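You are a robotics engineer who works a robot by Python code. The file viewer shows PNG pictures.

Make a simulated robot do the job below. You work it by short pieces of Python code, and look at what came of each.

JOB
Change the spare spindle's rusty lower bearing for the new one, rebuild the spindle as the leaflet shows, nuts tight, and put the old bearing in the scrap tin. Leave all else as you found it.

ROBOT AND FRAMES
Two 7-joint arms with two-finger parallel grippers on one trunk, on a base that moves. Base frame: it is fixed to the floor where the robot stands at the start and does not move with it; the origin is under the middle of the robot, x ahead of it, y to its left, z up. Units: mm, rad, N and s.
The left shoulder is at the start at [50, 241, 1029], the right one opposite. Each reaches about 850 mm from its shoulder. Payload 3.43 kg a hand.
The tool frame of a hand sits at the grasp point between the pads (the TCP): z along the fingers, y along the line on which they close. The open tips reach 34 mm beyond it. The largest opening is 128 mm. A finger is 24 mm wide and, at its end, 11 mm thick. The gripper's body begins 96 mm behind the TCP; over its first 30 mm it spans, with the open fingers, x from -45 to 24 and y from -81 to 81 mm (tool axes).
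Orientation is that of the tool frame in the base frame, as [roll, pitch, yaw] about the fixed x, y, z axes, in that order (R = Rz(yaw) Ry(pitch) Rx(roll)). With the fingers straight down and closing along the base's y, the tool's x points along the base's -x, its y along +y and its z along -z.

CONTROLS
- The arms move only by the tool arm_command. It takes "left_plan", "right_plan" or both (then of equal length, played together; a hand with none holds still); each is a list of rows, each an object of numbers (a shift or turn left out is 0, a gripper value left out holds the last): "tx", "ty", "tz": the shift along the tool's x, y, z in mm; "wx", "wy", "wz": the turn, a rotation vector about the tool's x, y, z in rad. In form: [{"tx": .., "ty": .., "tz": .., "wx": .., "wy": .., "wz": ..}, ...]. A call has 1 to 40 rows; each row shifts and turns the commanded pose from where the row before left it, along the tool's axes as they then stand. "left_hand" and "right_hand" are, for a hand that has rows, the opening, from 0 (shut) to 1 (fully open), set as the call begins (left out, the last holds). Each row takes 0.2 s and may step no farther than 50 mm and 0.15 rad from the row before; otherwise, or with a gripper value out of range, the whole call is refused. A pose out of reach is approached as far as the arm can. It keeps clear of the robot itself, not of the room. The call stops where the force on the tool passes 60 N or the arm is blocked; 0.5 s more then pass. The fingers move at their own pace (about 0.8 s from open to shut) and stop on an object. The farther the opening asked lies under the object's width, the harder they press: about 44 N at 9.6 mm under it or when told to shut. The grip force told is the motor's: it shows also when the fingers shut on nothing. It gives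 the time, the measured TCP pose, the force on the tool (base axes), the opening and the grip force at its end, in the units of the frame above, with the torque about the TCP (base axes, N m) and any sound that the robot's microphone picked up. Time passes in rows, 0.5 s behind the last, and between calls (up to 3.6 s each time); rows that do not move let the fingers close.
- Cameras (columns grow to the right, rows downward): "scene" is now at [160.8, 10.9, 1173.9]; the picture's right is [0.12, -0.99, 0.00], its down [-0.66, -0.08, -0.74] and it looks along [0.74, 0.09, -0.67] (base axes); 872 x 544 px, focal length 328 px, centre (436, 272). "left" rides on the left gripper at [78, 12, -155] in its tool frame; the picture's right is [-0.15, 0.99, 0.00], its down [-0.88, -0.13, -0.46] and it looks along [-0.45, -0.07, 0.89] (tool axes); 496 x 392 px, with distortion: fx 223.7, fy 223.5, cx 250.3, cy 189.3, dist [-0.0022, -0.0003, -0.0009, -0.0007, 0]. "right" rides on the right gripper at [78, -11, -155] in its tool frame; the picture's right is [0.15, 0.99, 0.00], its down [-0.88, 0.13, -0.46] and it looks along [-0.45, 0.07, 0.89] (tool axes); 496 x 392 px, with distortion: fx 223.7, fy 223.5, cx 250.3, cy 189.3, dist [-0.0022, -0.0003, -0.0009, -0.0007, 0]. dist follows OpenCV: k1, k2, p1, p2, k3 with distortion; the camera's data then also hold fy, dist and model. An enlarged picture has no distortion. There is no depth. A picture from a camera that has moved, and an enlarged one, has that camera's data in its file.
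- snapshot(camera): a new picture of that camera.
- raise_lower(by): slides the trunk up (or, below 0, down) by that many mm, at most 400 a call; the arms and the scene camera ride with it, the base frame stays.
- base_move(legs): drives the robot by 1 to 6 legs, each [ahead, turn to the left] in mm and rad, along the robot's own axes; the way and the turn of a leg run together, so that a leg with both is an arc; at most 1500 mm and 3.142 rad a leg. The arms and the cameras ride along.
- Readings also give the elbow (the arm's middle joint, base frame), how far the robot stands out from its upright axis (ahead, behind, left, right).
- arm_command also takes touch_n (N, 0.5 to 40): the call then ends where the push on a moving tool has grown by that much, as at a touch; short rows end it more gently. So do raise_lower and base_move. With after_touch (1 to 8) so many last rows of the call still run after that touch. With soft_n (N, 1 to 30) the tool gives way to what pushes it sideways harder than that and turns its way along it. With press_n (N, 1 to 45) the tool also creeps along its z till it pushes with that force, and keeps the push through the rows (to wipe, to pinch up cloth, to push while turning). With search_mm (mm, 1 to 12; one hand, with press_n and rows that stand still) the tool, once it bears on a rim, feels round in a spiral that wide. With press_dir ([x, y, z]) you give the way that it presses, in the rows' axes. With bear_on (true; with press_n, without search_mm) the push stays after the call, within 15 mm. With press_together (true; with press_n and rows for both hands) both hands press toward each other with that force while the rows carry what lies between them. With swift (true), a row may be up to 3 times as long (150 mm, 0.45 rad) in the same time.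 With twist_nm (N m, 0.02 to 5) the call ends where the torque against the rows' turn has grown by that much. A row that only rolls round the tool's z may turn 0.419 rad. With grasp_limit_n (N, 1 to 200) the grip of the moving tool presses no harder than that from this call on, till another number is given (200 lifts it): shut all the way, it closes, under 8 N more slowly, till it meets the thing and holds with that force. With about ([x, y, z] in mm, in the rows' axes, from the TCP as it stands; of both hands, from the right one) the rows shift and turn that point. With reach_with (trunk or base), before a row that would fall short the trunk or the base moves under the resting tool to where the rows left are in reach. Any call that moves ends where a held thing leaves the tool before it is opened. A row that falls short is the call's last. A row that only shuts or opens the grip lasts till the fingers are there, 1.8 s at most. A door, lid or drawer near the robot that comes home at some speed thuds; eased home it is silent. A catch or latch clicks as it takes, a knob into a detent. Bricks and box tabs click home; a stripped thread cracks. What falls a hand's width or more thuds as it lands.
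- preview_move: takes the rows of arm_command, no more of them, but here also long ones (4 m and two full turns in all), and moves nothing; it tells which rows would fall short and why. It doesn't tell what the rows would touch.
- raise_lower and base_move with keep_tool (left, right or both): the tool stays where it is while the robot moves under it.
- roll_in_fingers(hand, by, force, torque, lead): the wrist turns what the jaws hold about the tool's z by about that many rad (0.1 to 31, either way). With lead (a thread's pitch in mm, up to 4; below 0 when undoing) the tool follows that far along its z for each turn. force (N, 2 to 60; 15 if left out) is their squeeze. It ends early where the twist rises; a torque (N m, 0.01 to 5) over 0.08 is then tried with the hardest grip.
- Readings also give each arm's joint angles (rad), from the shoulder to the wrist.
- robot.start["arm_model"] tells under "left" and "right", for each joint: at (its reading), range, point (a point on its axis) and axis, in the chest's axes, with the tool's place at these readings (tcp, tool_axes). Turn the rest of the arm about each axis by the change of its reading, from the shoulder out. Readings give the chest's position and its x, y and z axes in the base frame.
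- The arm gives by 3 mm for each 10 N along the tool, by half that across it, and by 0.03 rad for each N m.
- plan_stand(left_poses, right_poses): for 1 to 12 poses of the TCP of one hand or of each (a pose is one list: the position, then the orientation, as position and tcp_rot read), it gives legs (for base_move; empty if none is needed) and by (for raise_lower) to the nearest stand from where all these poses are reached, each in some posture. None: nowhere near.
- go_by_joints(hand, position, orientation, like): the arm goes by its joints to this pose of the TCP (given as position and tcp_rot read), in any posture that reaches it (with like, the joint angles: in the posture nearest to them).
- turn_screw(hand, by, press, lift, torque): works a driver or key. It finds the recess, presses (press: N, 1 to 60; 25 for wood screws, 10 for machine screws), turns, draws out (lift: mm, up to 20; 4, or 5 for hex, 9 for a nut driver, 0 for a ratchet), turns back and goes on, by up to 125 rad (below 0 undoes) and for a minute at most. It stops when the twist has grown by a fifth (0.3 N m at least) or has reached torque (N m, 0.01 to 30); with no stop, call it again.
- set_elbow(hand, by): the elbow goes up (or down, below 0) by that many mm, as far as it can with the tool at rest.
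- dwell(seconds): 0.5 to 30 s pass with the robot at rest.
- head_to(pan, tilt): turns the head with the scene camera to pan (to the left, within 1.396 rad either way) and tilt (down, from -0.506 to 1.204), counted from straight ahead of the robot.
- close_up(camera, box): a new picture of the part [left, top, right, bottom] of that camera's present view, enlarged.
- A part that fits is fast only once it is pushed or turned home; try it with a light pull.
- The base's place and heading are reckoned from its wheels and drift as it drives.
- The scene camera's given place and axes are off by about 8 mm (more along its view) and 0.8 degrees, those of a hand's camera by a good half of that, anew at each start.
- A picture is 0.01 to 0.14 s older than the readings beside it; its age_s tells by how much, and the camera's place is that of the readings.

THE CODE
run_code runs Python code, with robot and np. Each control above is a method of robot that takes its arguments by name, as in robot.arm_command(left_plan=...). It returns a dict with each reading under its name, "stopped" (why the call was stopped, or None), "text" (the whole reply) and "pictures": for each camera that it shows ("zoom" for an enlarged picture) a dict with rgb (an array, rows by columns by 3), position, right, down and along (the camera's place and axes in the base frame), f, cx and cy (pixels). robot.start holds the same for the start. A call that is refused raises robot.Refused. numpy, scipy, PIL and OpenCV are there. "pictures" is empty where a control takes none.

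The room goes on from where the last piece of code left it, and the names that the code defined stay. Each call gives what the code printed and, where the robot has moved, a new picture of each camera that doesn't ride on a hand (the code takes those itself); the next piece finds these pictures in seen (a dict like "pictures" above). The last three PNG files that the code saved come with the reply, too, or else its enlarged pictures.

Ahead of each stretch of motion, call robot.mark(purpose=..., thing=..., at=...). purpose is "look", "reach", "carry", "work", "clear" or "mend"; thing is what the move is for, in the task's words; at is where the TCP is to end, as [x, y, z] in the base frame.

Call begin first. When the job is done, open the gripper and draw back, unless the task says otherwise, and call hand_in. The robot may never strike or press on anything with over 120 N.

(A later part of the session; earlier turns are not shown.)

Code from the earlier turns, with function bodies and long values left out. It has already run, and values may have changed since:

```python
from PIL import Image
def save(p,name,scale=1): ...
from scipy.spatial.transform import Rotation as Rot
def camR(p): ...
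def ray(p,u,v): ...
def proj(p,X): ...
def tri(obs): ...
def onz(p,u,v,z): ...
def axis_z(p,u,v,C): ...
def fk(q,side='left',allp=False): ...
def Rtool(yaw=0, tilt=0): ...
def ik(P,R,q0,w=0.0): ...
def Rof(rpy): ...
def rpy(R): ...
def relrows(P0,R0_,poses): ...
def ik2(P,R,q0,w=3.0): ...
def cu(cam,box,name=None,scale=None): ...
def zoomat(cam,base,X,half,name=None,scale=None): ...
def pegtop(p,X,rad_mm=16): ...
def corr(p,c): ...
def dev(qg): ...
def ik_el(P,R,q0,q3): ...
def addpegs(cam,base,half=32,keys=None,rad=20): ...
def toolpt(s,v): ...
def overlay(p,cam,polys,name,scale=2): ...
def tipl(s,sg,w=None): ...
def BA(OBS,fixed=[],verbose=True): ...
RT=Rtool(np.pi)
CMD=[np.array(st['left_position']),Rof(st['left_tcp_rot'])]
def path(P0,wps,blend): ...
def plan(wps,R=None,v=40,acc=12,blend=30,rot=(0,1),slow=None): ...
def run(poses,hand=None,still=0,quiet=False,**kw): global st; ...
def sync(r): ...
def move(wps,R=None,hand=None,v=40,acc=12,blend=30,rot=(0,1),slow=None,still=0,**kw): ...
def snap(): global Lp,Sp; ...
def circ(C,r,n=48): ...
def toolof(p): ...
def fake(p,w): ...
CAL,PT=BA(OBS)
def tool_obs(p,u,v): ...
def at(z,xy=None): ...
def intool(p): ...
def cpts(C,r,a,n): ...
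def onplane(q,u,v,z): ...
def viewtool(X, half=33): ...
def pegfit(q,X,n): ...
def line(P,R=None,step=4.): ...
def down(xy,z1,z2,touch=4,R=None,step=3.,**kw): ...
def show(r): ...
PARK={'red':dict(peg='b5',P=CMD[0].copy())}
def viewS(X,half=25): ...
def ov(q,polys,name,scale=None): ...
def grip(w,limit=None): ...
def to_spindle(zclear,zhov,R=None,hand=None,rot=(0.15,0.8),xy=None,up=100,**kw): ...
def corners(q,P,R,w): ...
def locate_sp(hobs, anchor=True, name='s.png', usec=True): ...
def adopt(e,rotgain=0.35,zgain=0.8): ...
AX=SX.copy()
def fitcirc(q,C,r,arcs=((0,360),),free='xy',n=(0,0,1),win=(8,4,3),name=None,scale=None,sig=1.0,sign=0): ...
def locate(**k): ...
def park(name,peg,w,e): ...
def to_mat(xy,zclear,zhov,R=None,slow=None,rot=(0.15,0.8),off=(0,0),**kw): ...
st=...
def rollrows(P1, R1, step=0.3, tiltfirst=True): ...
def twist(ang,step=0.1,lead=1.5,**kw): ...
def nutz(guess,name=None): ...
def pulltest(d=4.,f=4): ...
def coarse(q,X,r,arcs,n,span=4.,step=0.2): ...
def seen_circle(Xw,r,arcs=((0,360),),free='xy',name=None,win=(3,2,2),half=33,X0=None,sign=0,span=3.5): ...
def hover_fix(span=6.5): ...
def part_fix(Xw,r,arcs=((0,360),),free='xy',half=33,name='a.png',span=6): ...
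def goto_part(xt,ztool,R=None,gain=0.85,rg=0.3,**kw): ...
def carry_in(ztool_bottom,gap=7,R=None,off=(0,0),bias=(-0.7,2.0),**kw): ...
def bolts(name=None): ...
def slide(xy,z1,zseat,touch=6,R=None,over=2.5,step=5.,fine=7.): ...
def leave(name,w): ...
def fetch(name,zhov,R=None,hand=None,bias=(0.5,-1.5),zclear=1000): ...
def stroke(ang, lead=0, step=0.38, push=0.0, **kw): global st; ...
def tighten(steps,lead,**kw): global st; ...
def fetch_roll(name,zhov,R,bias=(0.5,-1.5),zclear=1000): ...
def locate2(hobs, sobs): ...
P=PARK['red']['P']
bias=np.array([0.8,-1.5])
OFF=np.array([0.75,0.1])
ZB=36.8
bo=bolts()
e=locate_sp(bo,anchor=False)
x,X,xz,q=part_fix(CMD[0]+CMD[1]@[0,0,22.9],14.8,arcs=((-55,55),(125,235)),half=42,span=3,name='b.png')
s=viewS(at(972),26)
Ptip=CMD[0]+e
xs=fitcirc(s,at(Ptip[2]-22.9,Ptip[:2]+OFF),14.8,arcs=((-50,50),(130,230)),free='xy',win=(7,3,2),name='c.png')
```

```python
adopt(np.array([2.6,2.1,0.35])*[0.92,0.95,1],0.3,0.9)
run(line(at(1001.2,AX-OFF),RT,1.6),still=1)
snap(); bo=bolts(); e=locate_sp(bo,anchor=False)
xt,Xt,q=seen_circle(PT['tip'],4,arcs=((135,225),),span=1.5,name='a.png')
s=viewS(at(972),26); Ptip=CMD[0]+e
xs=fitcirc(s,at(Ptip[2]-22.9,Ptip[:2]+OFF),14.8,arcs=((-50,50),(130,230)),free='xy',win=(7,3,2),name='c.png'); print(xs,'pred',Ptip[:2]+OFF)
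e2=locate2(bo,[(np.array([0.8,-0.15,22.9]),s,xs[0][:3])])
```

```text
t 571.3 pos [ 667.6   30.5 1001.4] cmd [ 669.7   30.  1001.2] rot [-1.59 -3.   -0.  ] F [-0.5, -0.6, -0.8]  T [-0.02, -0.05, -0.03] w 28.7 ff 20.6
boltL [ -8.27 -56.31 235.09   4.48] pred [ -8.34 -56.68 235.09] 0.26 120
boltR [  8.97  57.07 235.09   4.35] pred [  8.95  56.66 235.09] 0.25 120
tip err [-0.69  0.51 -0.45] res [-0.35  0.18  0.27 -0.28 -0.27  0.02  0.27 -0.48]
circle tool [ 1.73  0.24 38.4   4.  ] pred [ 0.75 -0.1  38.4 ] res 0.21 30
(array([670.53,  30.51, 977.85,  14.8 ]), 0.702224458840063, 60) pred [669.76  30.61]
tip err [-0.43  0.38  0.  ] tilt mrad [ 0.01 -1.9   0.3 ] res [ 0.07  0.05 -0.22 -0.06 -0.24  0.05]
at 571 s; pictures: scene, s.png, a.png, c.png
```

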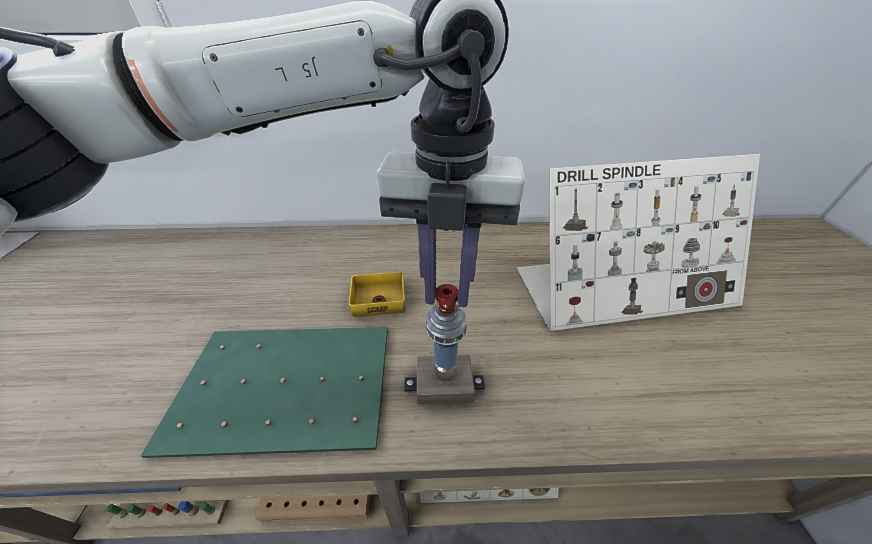

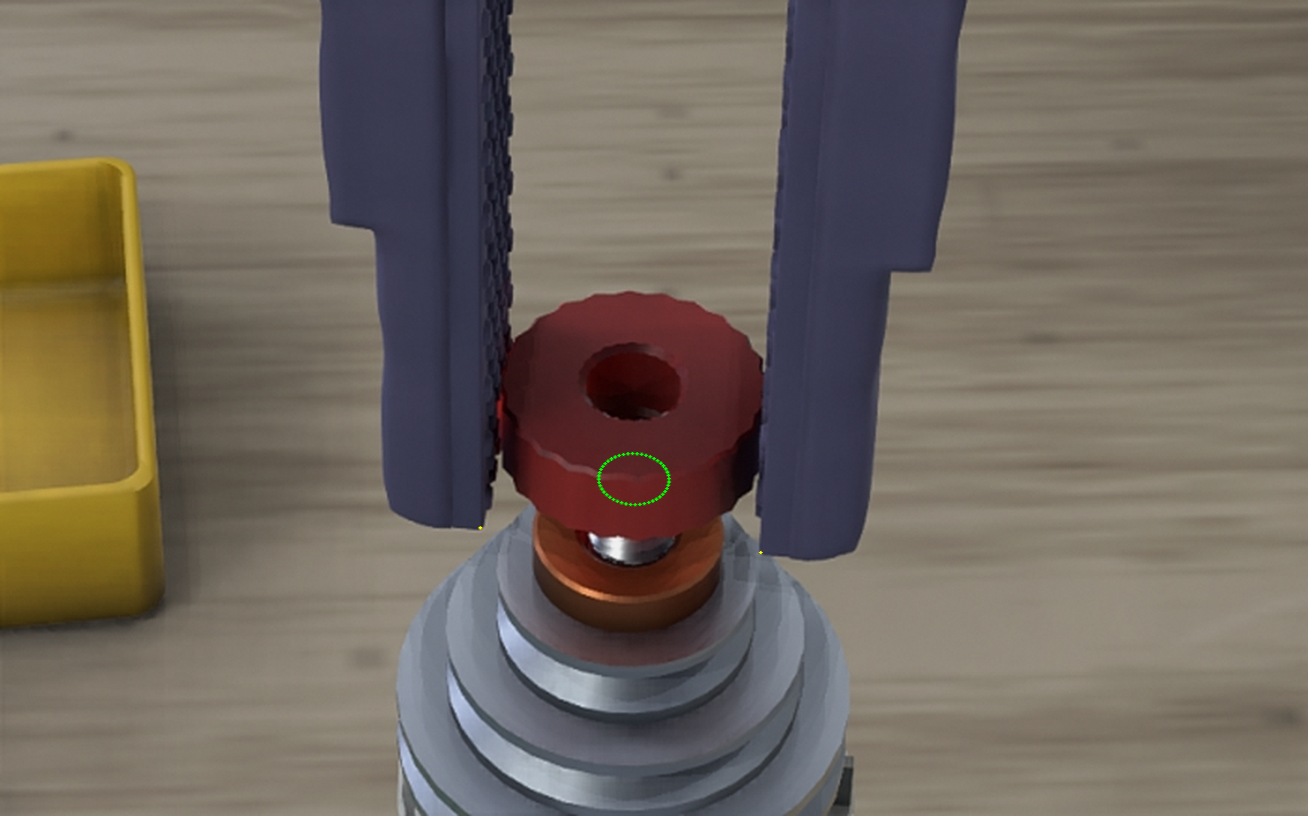

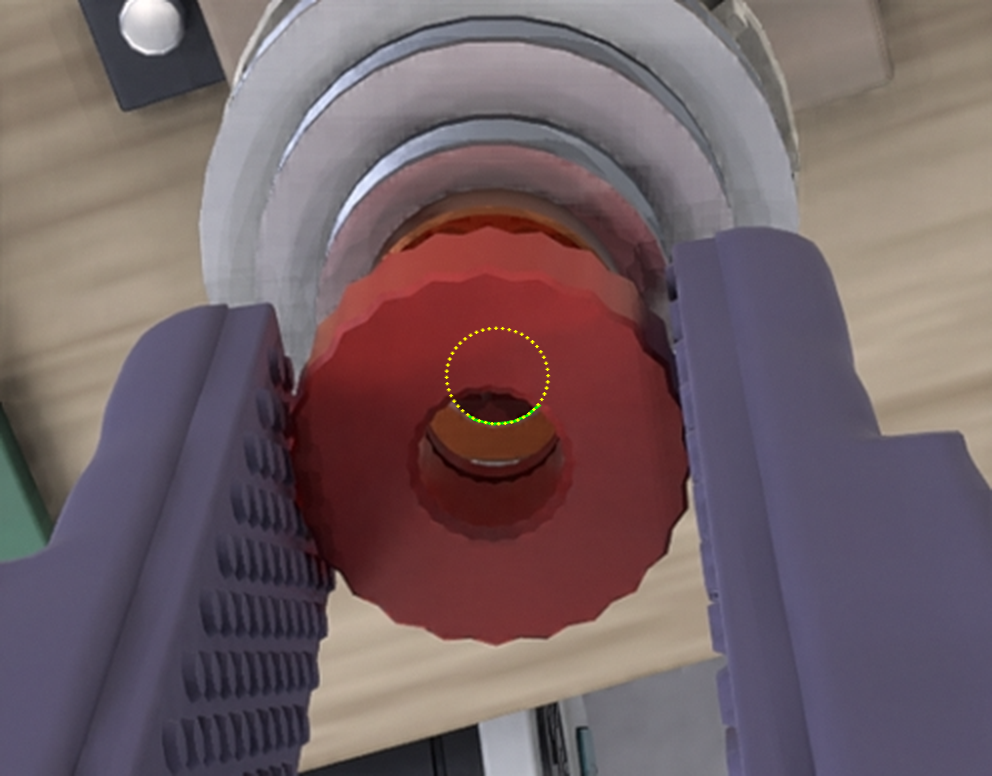

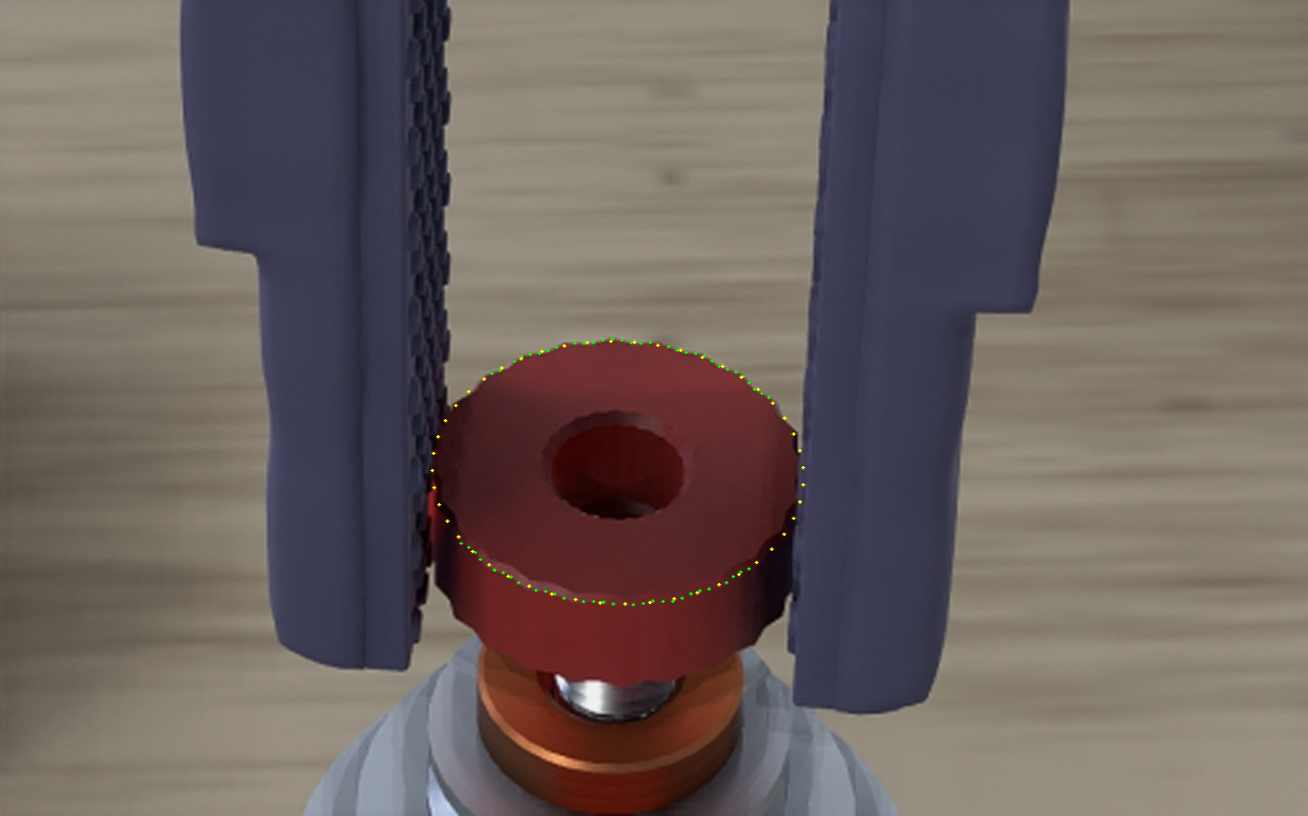

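```python
adopt(np.array([-0.65,0.42,-0.3])*[0.85,0.9,1],0.2,0.9)
down(AX-OFF,1000.0,993.0,touch=4,step=1.0)
def redz(guess,name='c.png'):
    s=viewS(at(guess-6),26); x,res,c=fitcirc(s,at(guess),14.8,arcs=((-50,50),(130,230)),free='yz',win=(7,3,2),name=name); print('red top',x,res,c); return x[2]
snap(); zr=redz(974.3); bo=bolts(); e=locate_sp(bo,anchor=False)
```

```text
t 573.6 pos [668.6  31.3 995.9] cmd [669.7  30.  995.9] rot [ 3.59 -1.    0.  ] F [0.0, 1.7, 0.2]  T [0.09, -0.02, -0.04] w 28.7 ff 20.0
    ["stopped in row 8 (left hand): the force on the tool changed by as much as was asked; the commanded pose now lies on the row's line, as far along as the tool got"]
red top [670.45  30.1  973.89  14.8 ] 0.605439093968932 38
boltL [ -8.87 -56.1  229.79   4.49] pred [ -8.34 -56.68 229.79] 0.27 120
boltR [  8.31  57.37 229.79   4.36] pred [  8.95  56.66 229.79] 0.25 118
tip err [ 0.02  0.15 -0.91] res [-0.47  0.18  0.38 -0.33 -0.51 -0.45  0.3  -0.21]
at 574 s; pictures: scene, c.png, s.png
```

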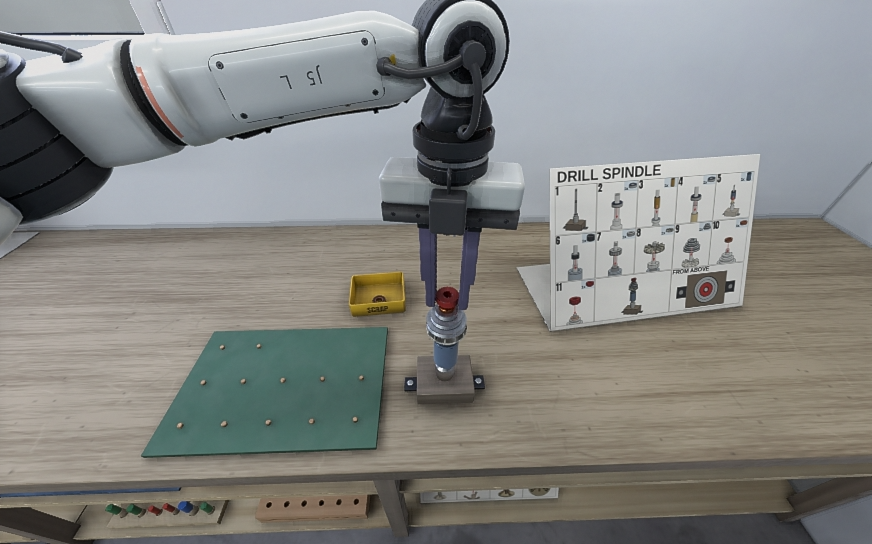

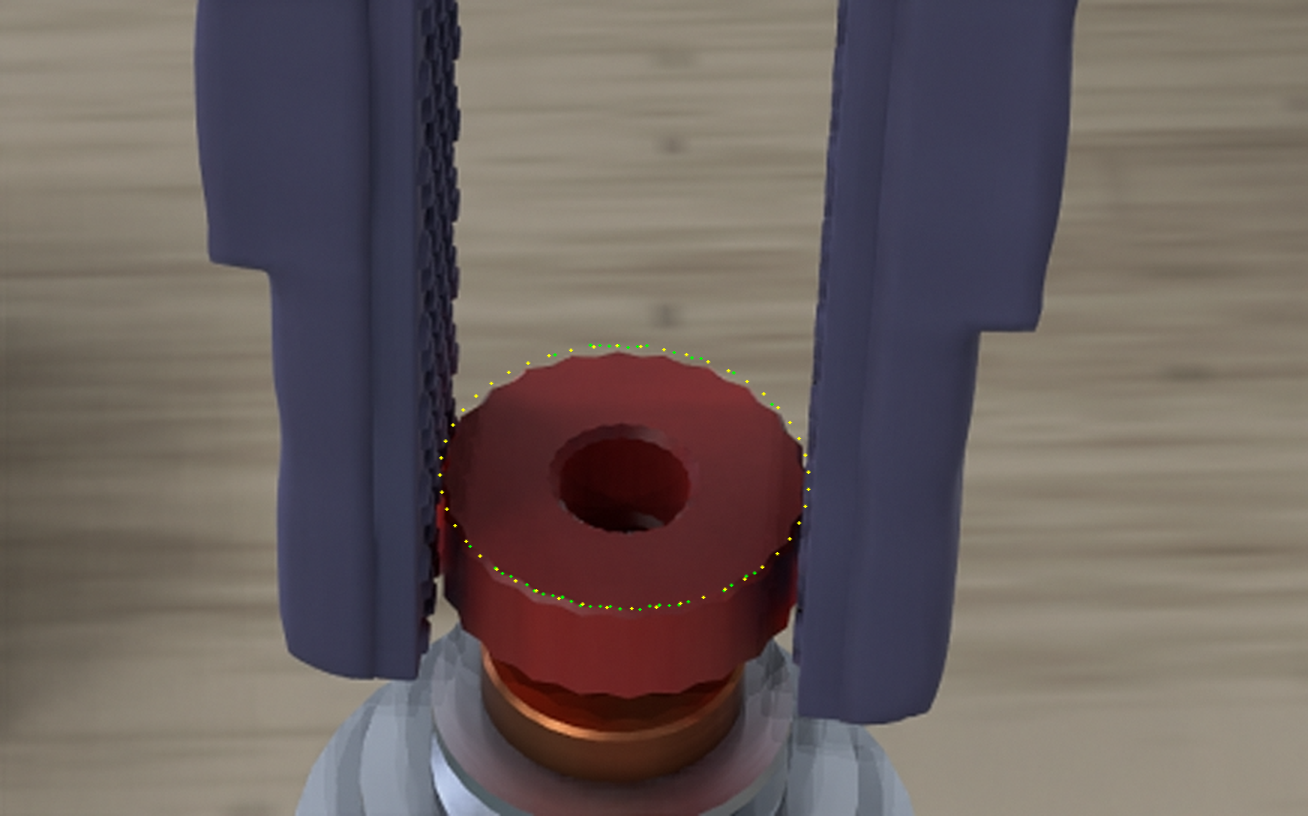

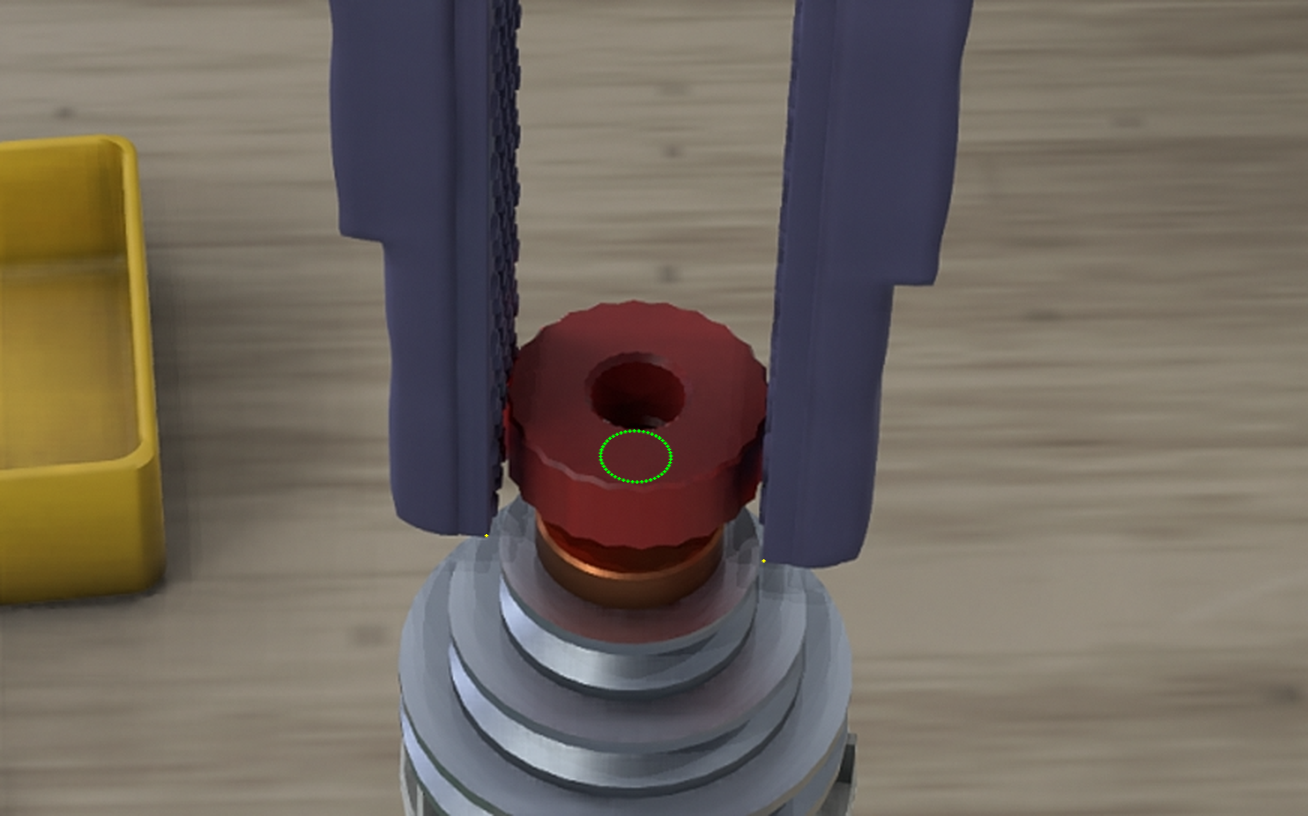

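```python
def redz(guess,name='c.png'):
    s=viewS(at(guess-6),26); s2=dict(s); f=s['rgb'].astype(float); red=np.clip((f[...,0]-f[...,1])/(f.sum(2)+20)*900,0,255)
    s2['rgb']=np.repeat(red[...,None],3,2).astype(np.uint8)
    x,res,c=fitcirc(s2,at(guess),14.8,arcs=((-45,45),),free='z',win=(14,5,3))
    ov(s,[circ(x[:3],14.8)],name); print('red top %.2f'%x[2],round(res,2),c); return x[2]
zr=redz(973.2)
robot.mark(purpose='work',thing='red nut',at=at(991).tolist())
# roll about the nut's own axis (0.75 mm off the TCP)
P0=CMD[0].copy(); R0=CMD[1].copy(); C=P0+np.r_[OFF,0]; n=25; ps=[]
for i in range(n):
    a=3.4*(i+1)/n; Rz=Rot.from_euler('z',-a).as_matrix()
    ps.append((C+Rz@(P0-C)-[0,0,1.5*a/6.2832+1.1*min(1,(i+1)/2)],Rz@R0))
r=run(ps,twist_nm=0.2)
snap(); zr=redz(zr-0.8)
```

```text
red top 972.82 0.87 30
t 579.0 pos [671.   29.6 994.2] cmd [671.2   30.01 993.99] rot [ 3.47 -0.91  2.81] F [1.5, 3.1, 0.2]  T [-0.07, 0.02, 0.02] w 28.7 ff 19.9
red top 972.07 0.74 30
at 579 s; pictures: scene, c.png
```

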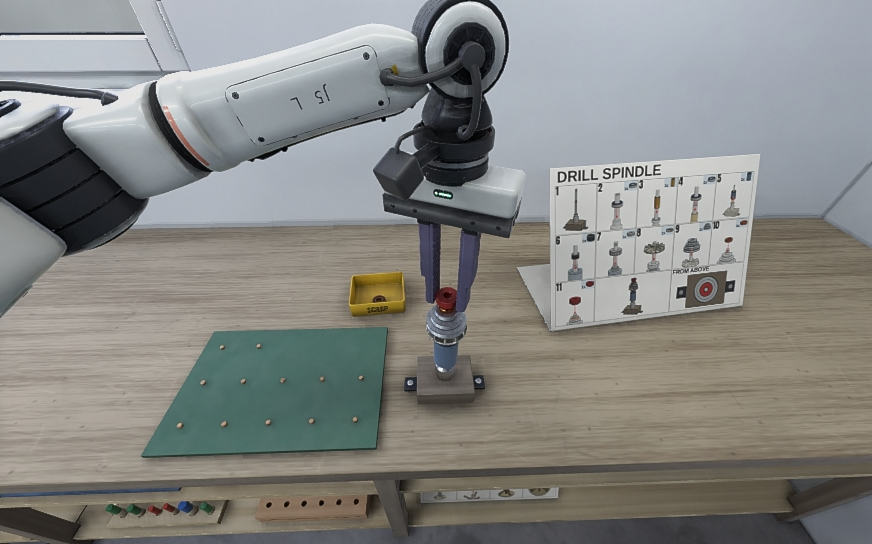

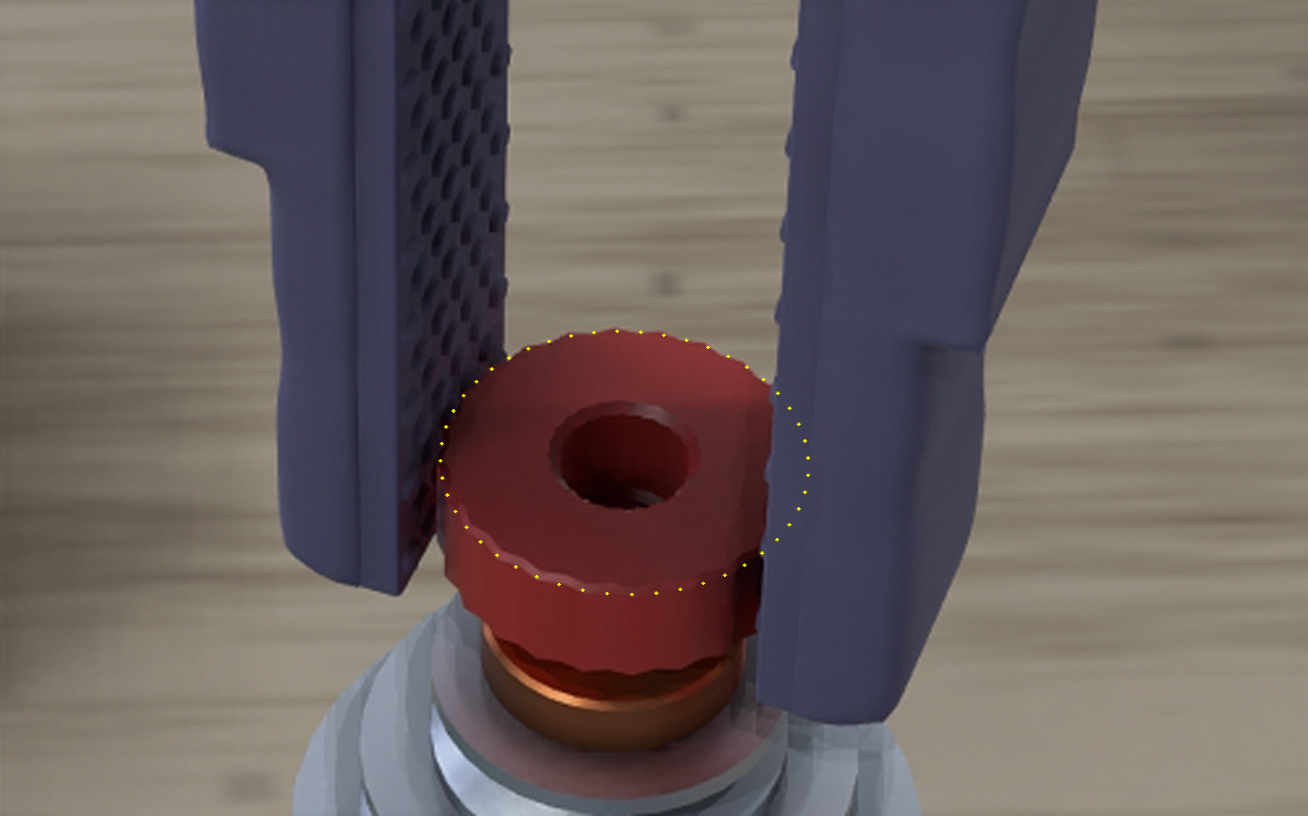

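```python
for i in range(3):
    if i==0: run([(at(CMD[0][2],AX+[0,0.15]),CMD[1])],hand=39,still=1)
    else: grip(39)
    stroke(-4.7); grip(0,22)
    r=stroke(4.7,1.5,twist_nm=0.2)
    snap(); zr=redz(zr-1.1)
    if r['stopped'] or abs(r['left_force'][2])>12: break
```

```text
t 579.7 pos [670.1  30.  996.2] cmd [670.45  30.25 993.99] rot [-1.09 -1.78 -1.19] F [0.2, 0.3, -0.8]  T [0.0, -0.01, 0.01] w 38.9 ff 0.2
t 583.0 pos [669.3  30.1 993.7] cmd [670.45  30.25 993.99] rot [-0.43 -1.53 -3.  ] F [0.1, -0.7, 0.5]  T [0.0, -0.02, -0.01] w 38.9 ff 0.1
t 583.9 pos [670.1  29.3 996.1] cmd [670.45  30.25 993.99] rot [-0.43 -1.53 -3.  ] F [-0.1, 0.2, 0.0] [-0.33, 0.22, -0.1] T [0.01, 0.0, 0.01] w 28.7 ff 19.4
t 587.1 pos [670.9  30.7 992.8] cmd [670.45  30.25 992.87] rot [ 1.42 -8.65 -2.17] F [3.5, 1.6, 0.1]  T [0.02, -0.03, -0.03] w 28.7 ff 19.3
red top 970.84 0.75 30
t 587.8 pos [668.2  28.5 993.7] cmd [670.45  30.25 992.87] rot [ 1.09  1.78 -3.19] F [-1.2, 0.3, 0.3] [1.16, 0.53, -0.32] T [0.02, -0.01, 0.0] w 38.6 ff 0.0
t 591.0 pos [670.8  30.5 993.5] cmd [670.45  30.25 992.87] rot [-3.16  3.57 -2.01] F [0.3, 0.2, 0.7]  T [0.01, 0.02, 0.01] w 38.6 ff 0.0
t 592.4 pos [670.4  30.2 993.4] cmd [670.45  30.25 992.87] rot [-3.69  1.64 -2.  ] F [-0.5, 1.0, 0.1] [0.33, -0.39, -0.28] T [0.0, -0.03, 0.0] w 28.6 ff 20.1
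t 595.6 pos [671.2  28.9 992.1] cmd [670.45  30.25 991.74] rot [ 3.42 -5.04 -1.18] F [3.3, 1.8, 0.0]  T [-0.05, -0.05, 0.0] w 28.6 ff 20.2
red top 969.74 0.75 30
t 596.4 pos [669.8  29.3 992.3] cmd [670.45  30.25 991.74] rot [ 1.6   3.71 -4.19] F [-0.2, 0.1, -0.2] [1.5, 0.75, -0.14] T [0.03, 0.04, -0.03] w 38.5 ff 0.0
t 599.7 pos [668.9  29.  992.4] cmd [670.45  30.25 991.74] rot [-1.77  1.11 -0.  ] F [-0.1, 0.0, -0.4]  T [-0.03, 0.0, 0.01] w 38.5 ff 0.1
t 600.6 pos [669.1  28.8 992.3] cmd [670.45  30.25 991.74] rot [-1.23  3.03 -0.  ] F [1.1, -0.8, 0.6] [0.05, 0.23, -0.08] T [-0.02, -0.03, 0.05] w 28.6 ff 16.5
t 603.8 pos [672.1  29.9 991.3] cmd [670.45  30.25 990.62] rot [ 0.   -6.21 -1.18] F [3.1, 0.1, 0.6]  T [0.02, -0.08, 0.05] w 28.5 ff 21.0
red top 968.63 0.64 30
at 604 s; pictures: scene, c.png
```

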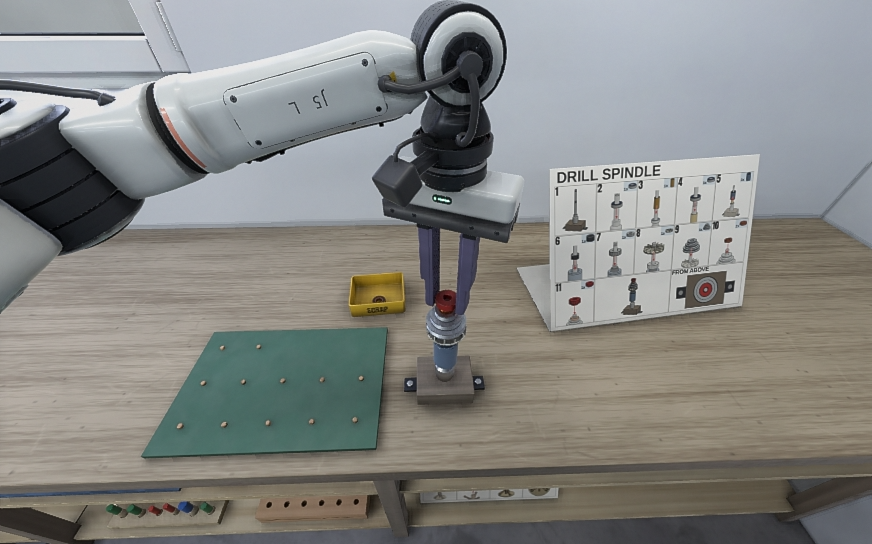

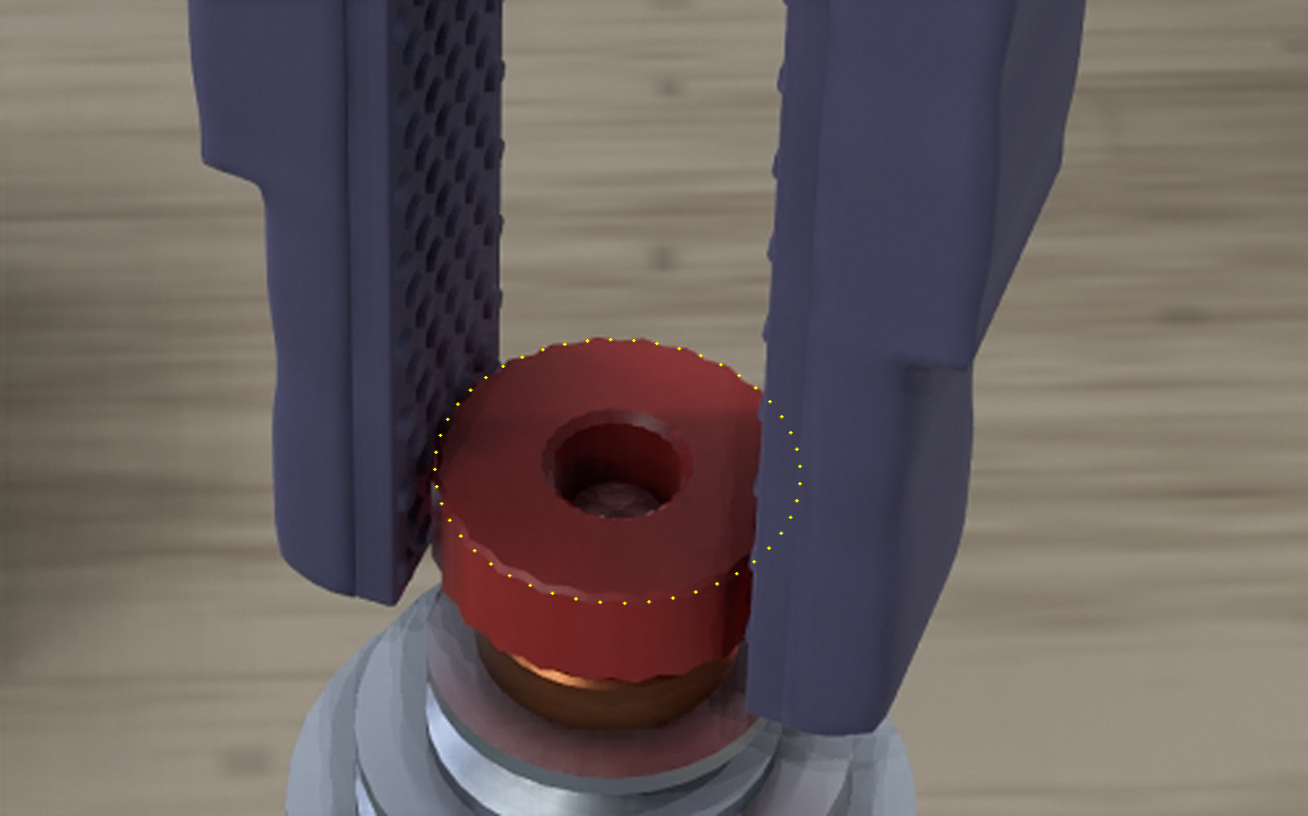

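```python
grip(39); stroke(-4.7); grip(0,200)
r=tighten([0.1,0.16,0.16,0.14,0.1]+[0.07]*35,1.5,twist_nm=0.42)
snap(); zr=redz(968.3); q1=viewtool([0,0,24],42); save(q1,'b.png',1.5)
```

```text
t 604.5 pos [670.3  30.5 991.9] cmd [670.45  30.25 990.62] rot [-1.28  1.38 -3.18] F [-0.4, 0.7, 0.7] [1.56, -0.24, -0.46] T [0.0, -0.02, 0.0] w 38.7 ff 0.1
t 607.8 pos [670.5  28.6 991.6] cmd [670.45  30.25 990.62] rot [ 0.7  2.5 -2. ] F [0.1, 0.1, -0.1]  T [0.01, 0.0, -0.03] w 38.7 ff 0.1
t 608.7 pos [670.5  28.6 991.6] cmd [670.45  30.25 990.62] rot [ 0.7  2.5 -2. ] F [0.2, -0.4, -0.4] [-0.12, -0.07, 0.01] T [-0.01, 0.02, -0.05] w 28.2 ff 44.1
turned 1.448000832299515
t 613.9 pos [669.   29.4 990.3] cmd [670.45  30.25 990.28] rot [1.72 0.75 0.  ] F [1.3, 1.5, -0.7]  T [0.09, -0.01, -0.27] w 28.3 ff 44.1
    ['stopped in row 18 (left hand): the torque grew by the amount asked; the commanded pose is now the measured one']
red top 968.21 0.66 30
at 614 s; pictures: scene, c.png, b.png
```

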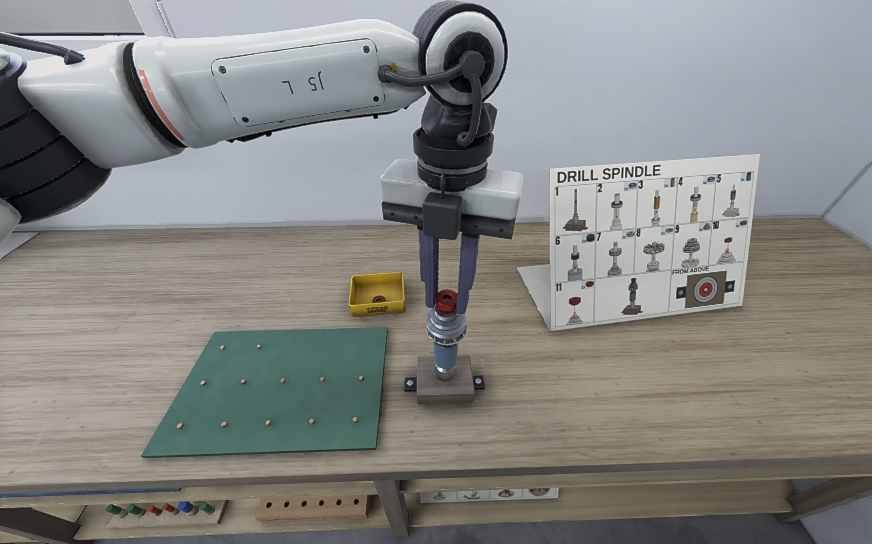

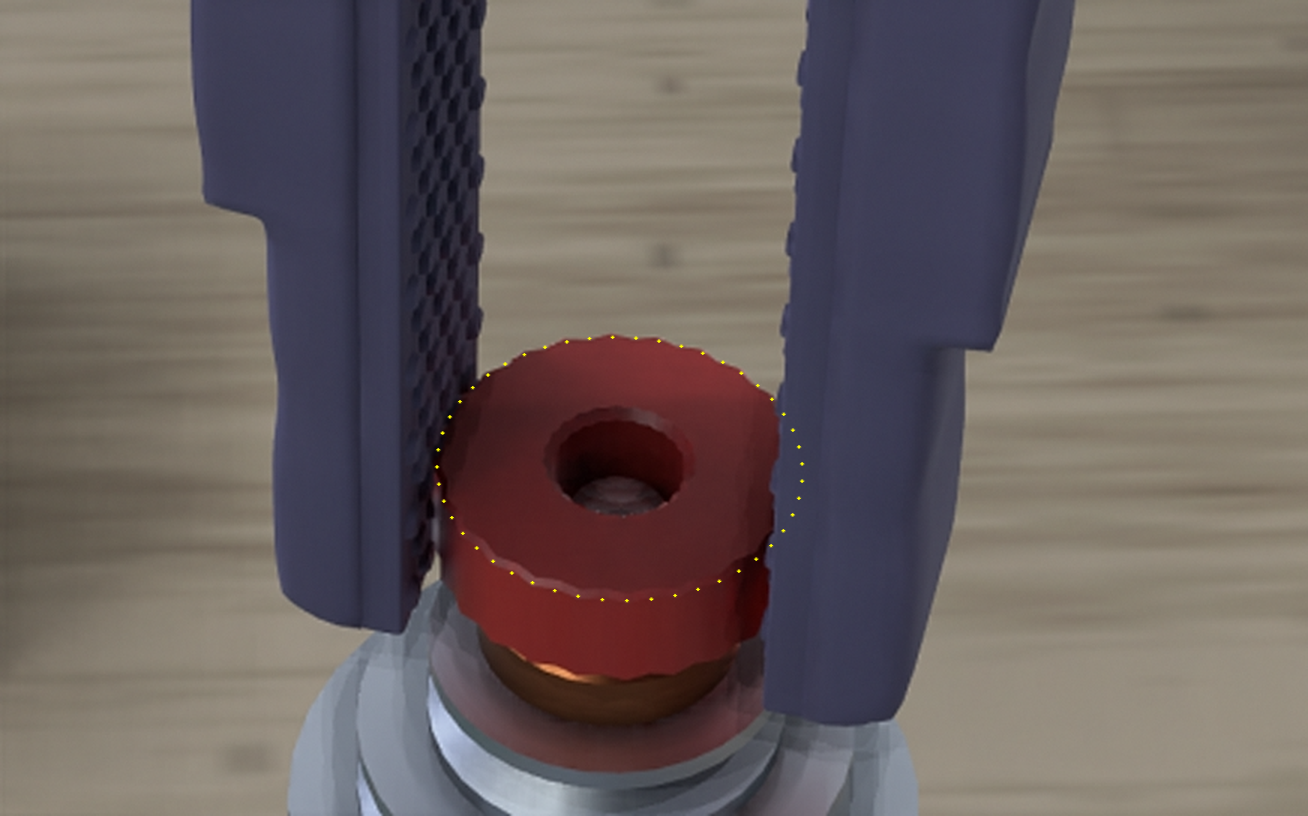

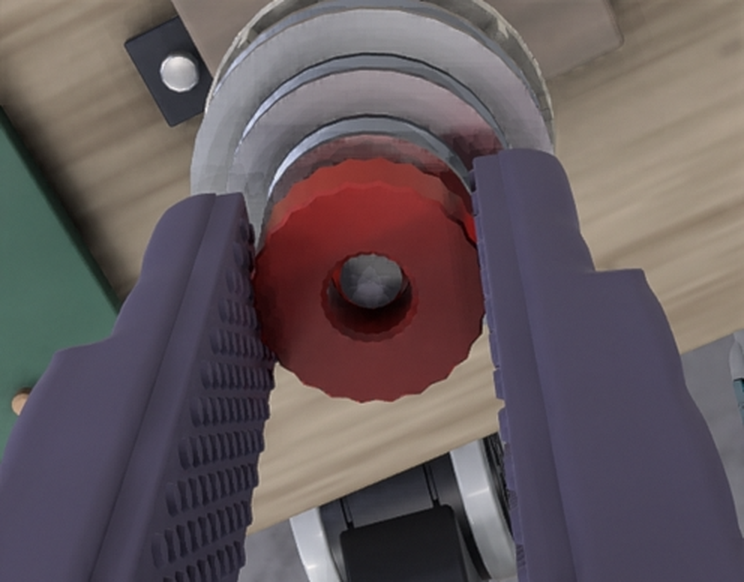

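```python
sa=viewS(at(964),20)
r=tighten([0.04]*7,0.5)
snap(); zr=redz(968.2); sb=viewS(at(964),20)
Image.fromarray(np.vstack([sa['rgb'][60:480],sb['rgb'][60:480]])).save('a.png')
```

```text
t 615.5 pos [669.1  30.5 990.5] cmd [670.45  30.25 990.25] rot [ 5.92 -0.42 27.  ] F [1.9, 0.8, 0.0]  T [-0.02, -0.05, 0.26] w 28.3 ff 44.1
red top 968.27 0.88 26
at 615 s; pictures: scene, c.png, a.png
```

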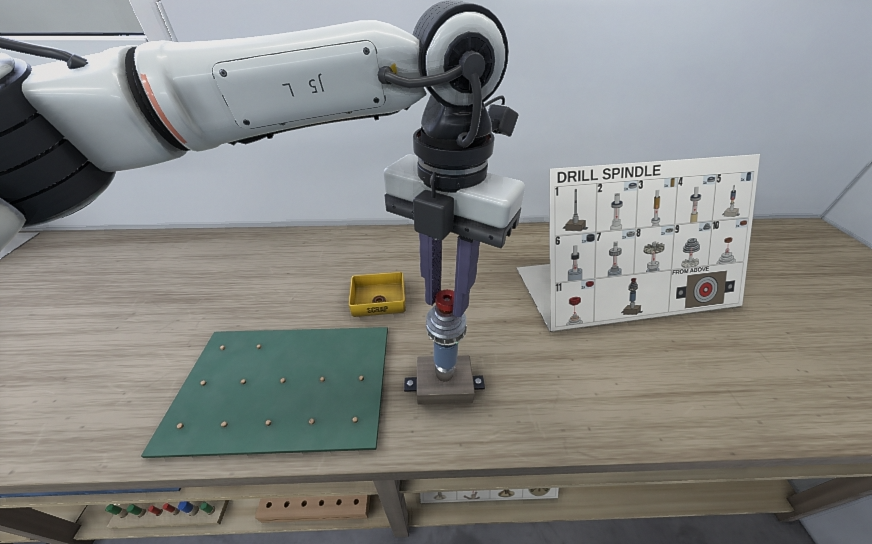

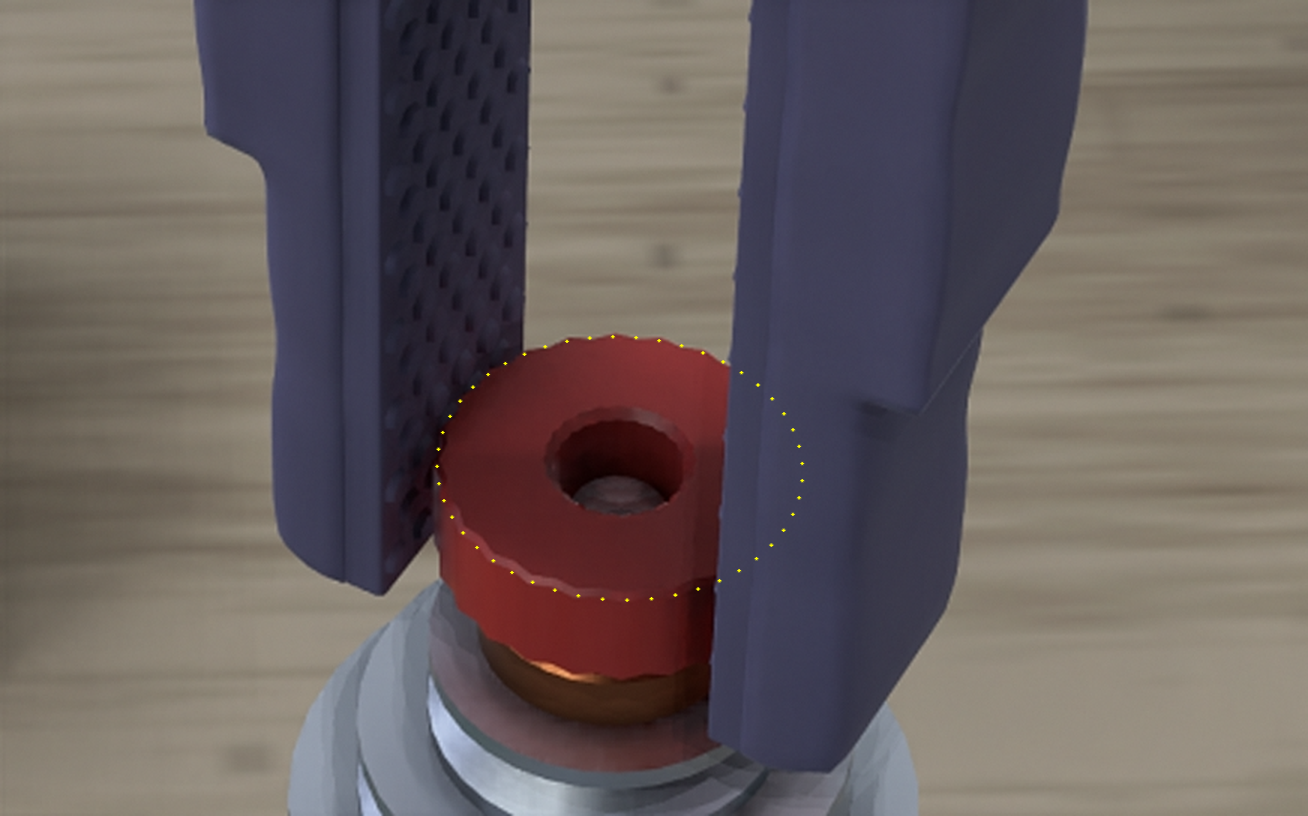

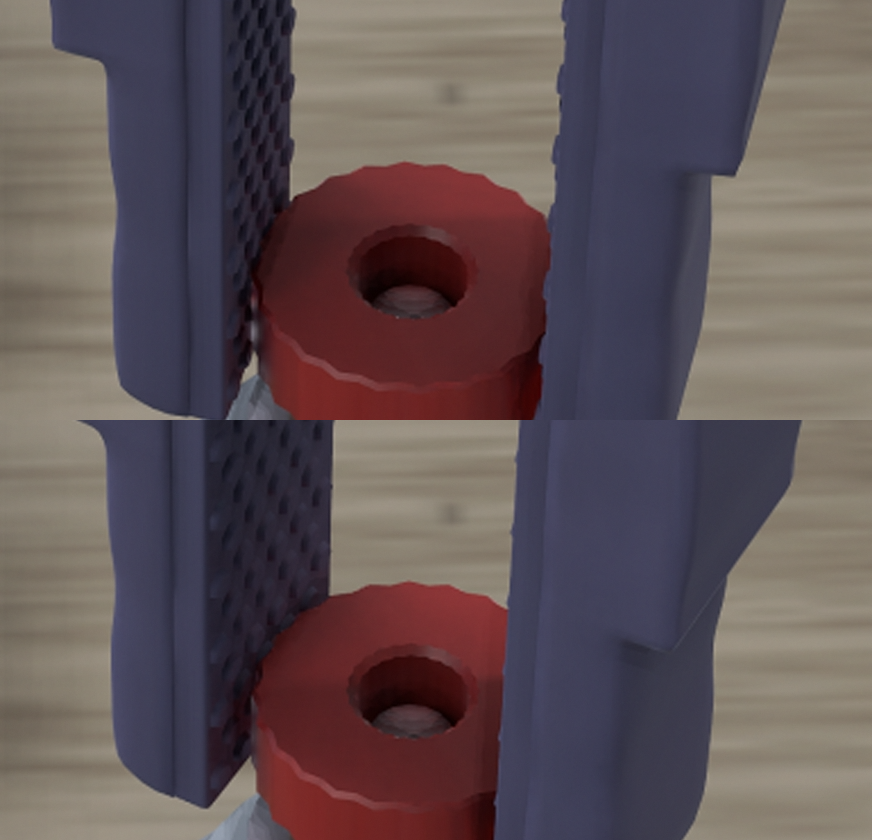

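```python
END=np.array([560.,170.,1110.])
robot.mark(purpose='clear',thing='red nut',at=END.tolist())
grip(128)
move([at(CMD[0][2]+8,CMD[0][:2]),at(1080,CMD[0][:2]),END],RT,blend=[4,45],v=40,rot=(0.1,0.9),still=1)
snap(); zr=redz(968.2,'b.png')
s=viewS(at(885),62)
ov(s,[circ(at(968.2),14.8),circ(at(947.9),15.1),circ(at(906.5),28),circ(at(833.9),17.8)],'c.png'); save(s,'a.png',1.6)
print(st['text'])
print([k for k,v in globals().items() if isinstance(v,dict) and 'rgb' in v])
```

```text
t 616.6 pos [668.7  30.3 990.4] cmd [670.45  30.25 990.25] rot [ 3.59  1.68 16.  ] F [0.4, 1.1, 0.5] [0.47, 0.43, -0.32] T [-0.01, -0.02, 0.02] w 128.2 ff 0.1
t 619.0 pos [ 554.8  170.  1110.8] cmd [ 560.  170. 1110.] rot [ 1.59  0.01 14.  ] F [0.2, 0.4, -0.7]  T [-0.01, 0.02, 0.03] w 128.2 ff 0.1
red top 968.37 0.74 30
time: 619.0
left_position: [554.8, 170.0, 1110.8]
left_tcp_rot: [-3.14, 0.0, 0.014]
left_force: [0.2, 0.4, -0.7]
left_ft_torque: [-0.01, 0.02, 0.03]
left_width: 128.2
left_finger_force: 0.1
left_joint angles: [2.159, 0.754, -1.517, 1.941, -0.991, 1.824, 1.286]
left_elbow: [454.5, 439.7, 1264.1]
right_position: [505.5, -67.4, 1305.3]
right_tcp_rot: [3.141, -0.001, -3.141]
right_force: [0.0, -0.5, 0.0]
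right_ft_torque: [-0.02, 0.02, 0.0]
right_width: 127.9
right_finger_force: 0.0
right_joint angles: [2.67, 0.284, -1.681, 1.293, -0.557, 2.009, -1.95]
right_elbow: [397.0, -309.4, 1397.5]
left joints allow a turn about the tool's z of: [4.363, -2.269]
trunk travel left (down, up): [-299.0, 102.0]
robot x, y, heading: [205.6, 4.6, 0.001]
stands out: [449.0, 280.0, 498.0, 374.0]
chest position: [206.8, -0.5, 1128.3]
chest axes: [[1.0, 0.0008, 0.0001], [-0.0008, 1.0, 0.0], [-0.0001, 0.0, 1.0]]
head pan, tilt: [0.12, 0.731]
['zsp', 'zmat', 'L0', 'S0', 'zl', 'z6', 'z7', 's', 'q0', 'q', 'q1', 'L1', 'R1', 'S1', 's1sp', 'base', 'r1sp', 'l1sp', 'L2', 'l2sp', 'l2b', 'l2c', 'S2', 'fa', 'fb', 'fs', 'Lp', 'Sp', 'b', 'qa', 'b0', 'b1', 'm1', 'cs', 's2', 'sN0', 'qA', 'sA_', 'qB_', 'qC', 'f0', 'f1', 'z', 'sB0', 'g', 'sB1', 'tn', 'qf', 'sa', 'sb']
at 619 s; pictures: scene, b.png, c.png, a.png
```

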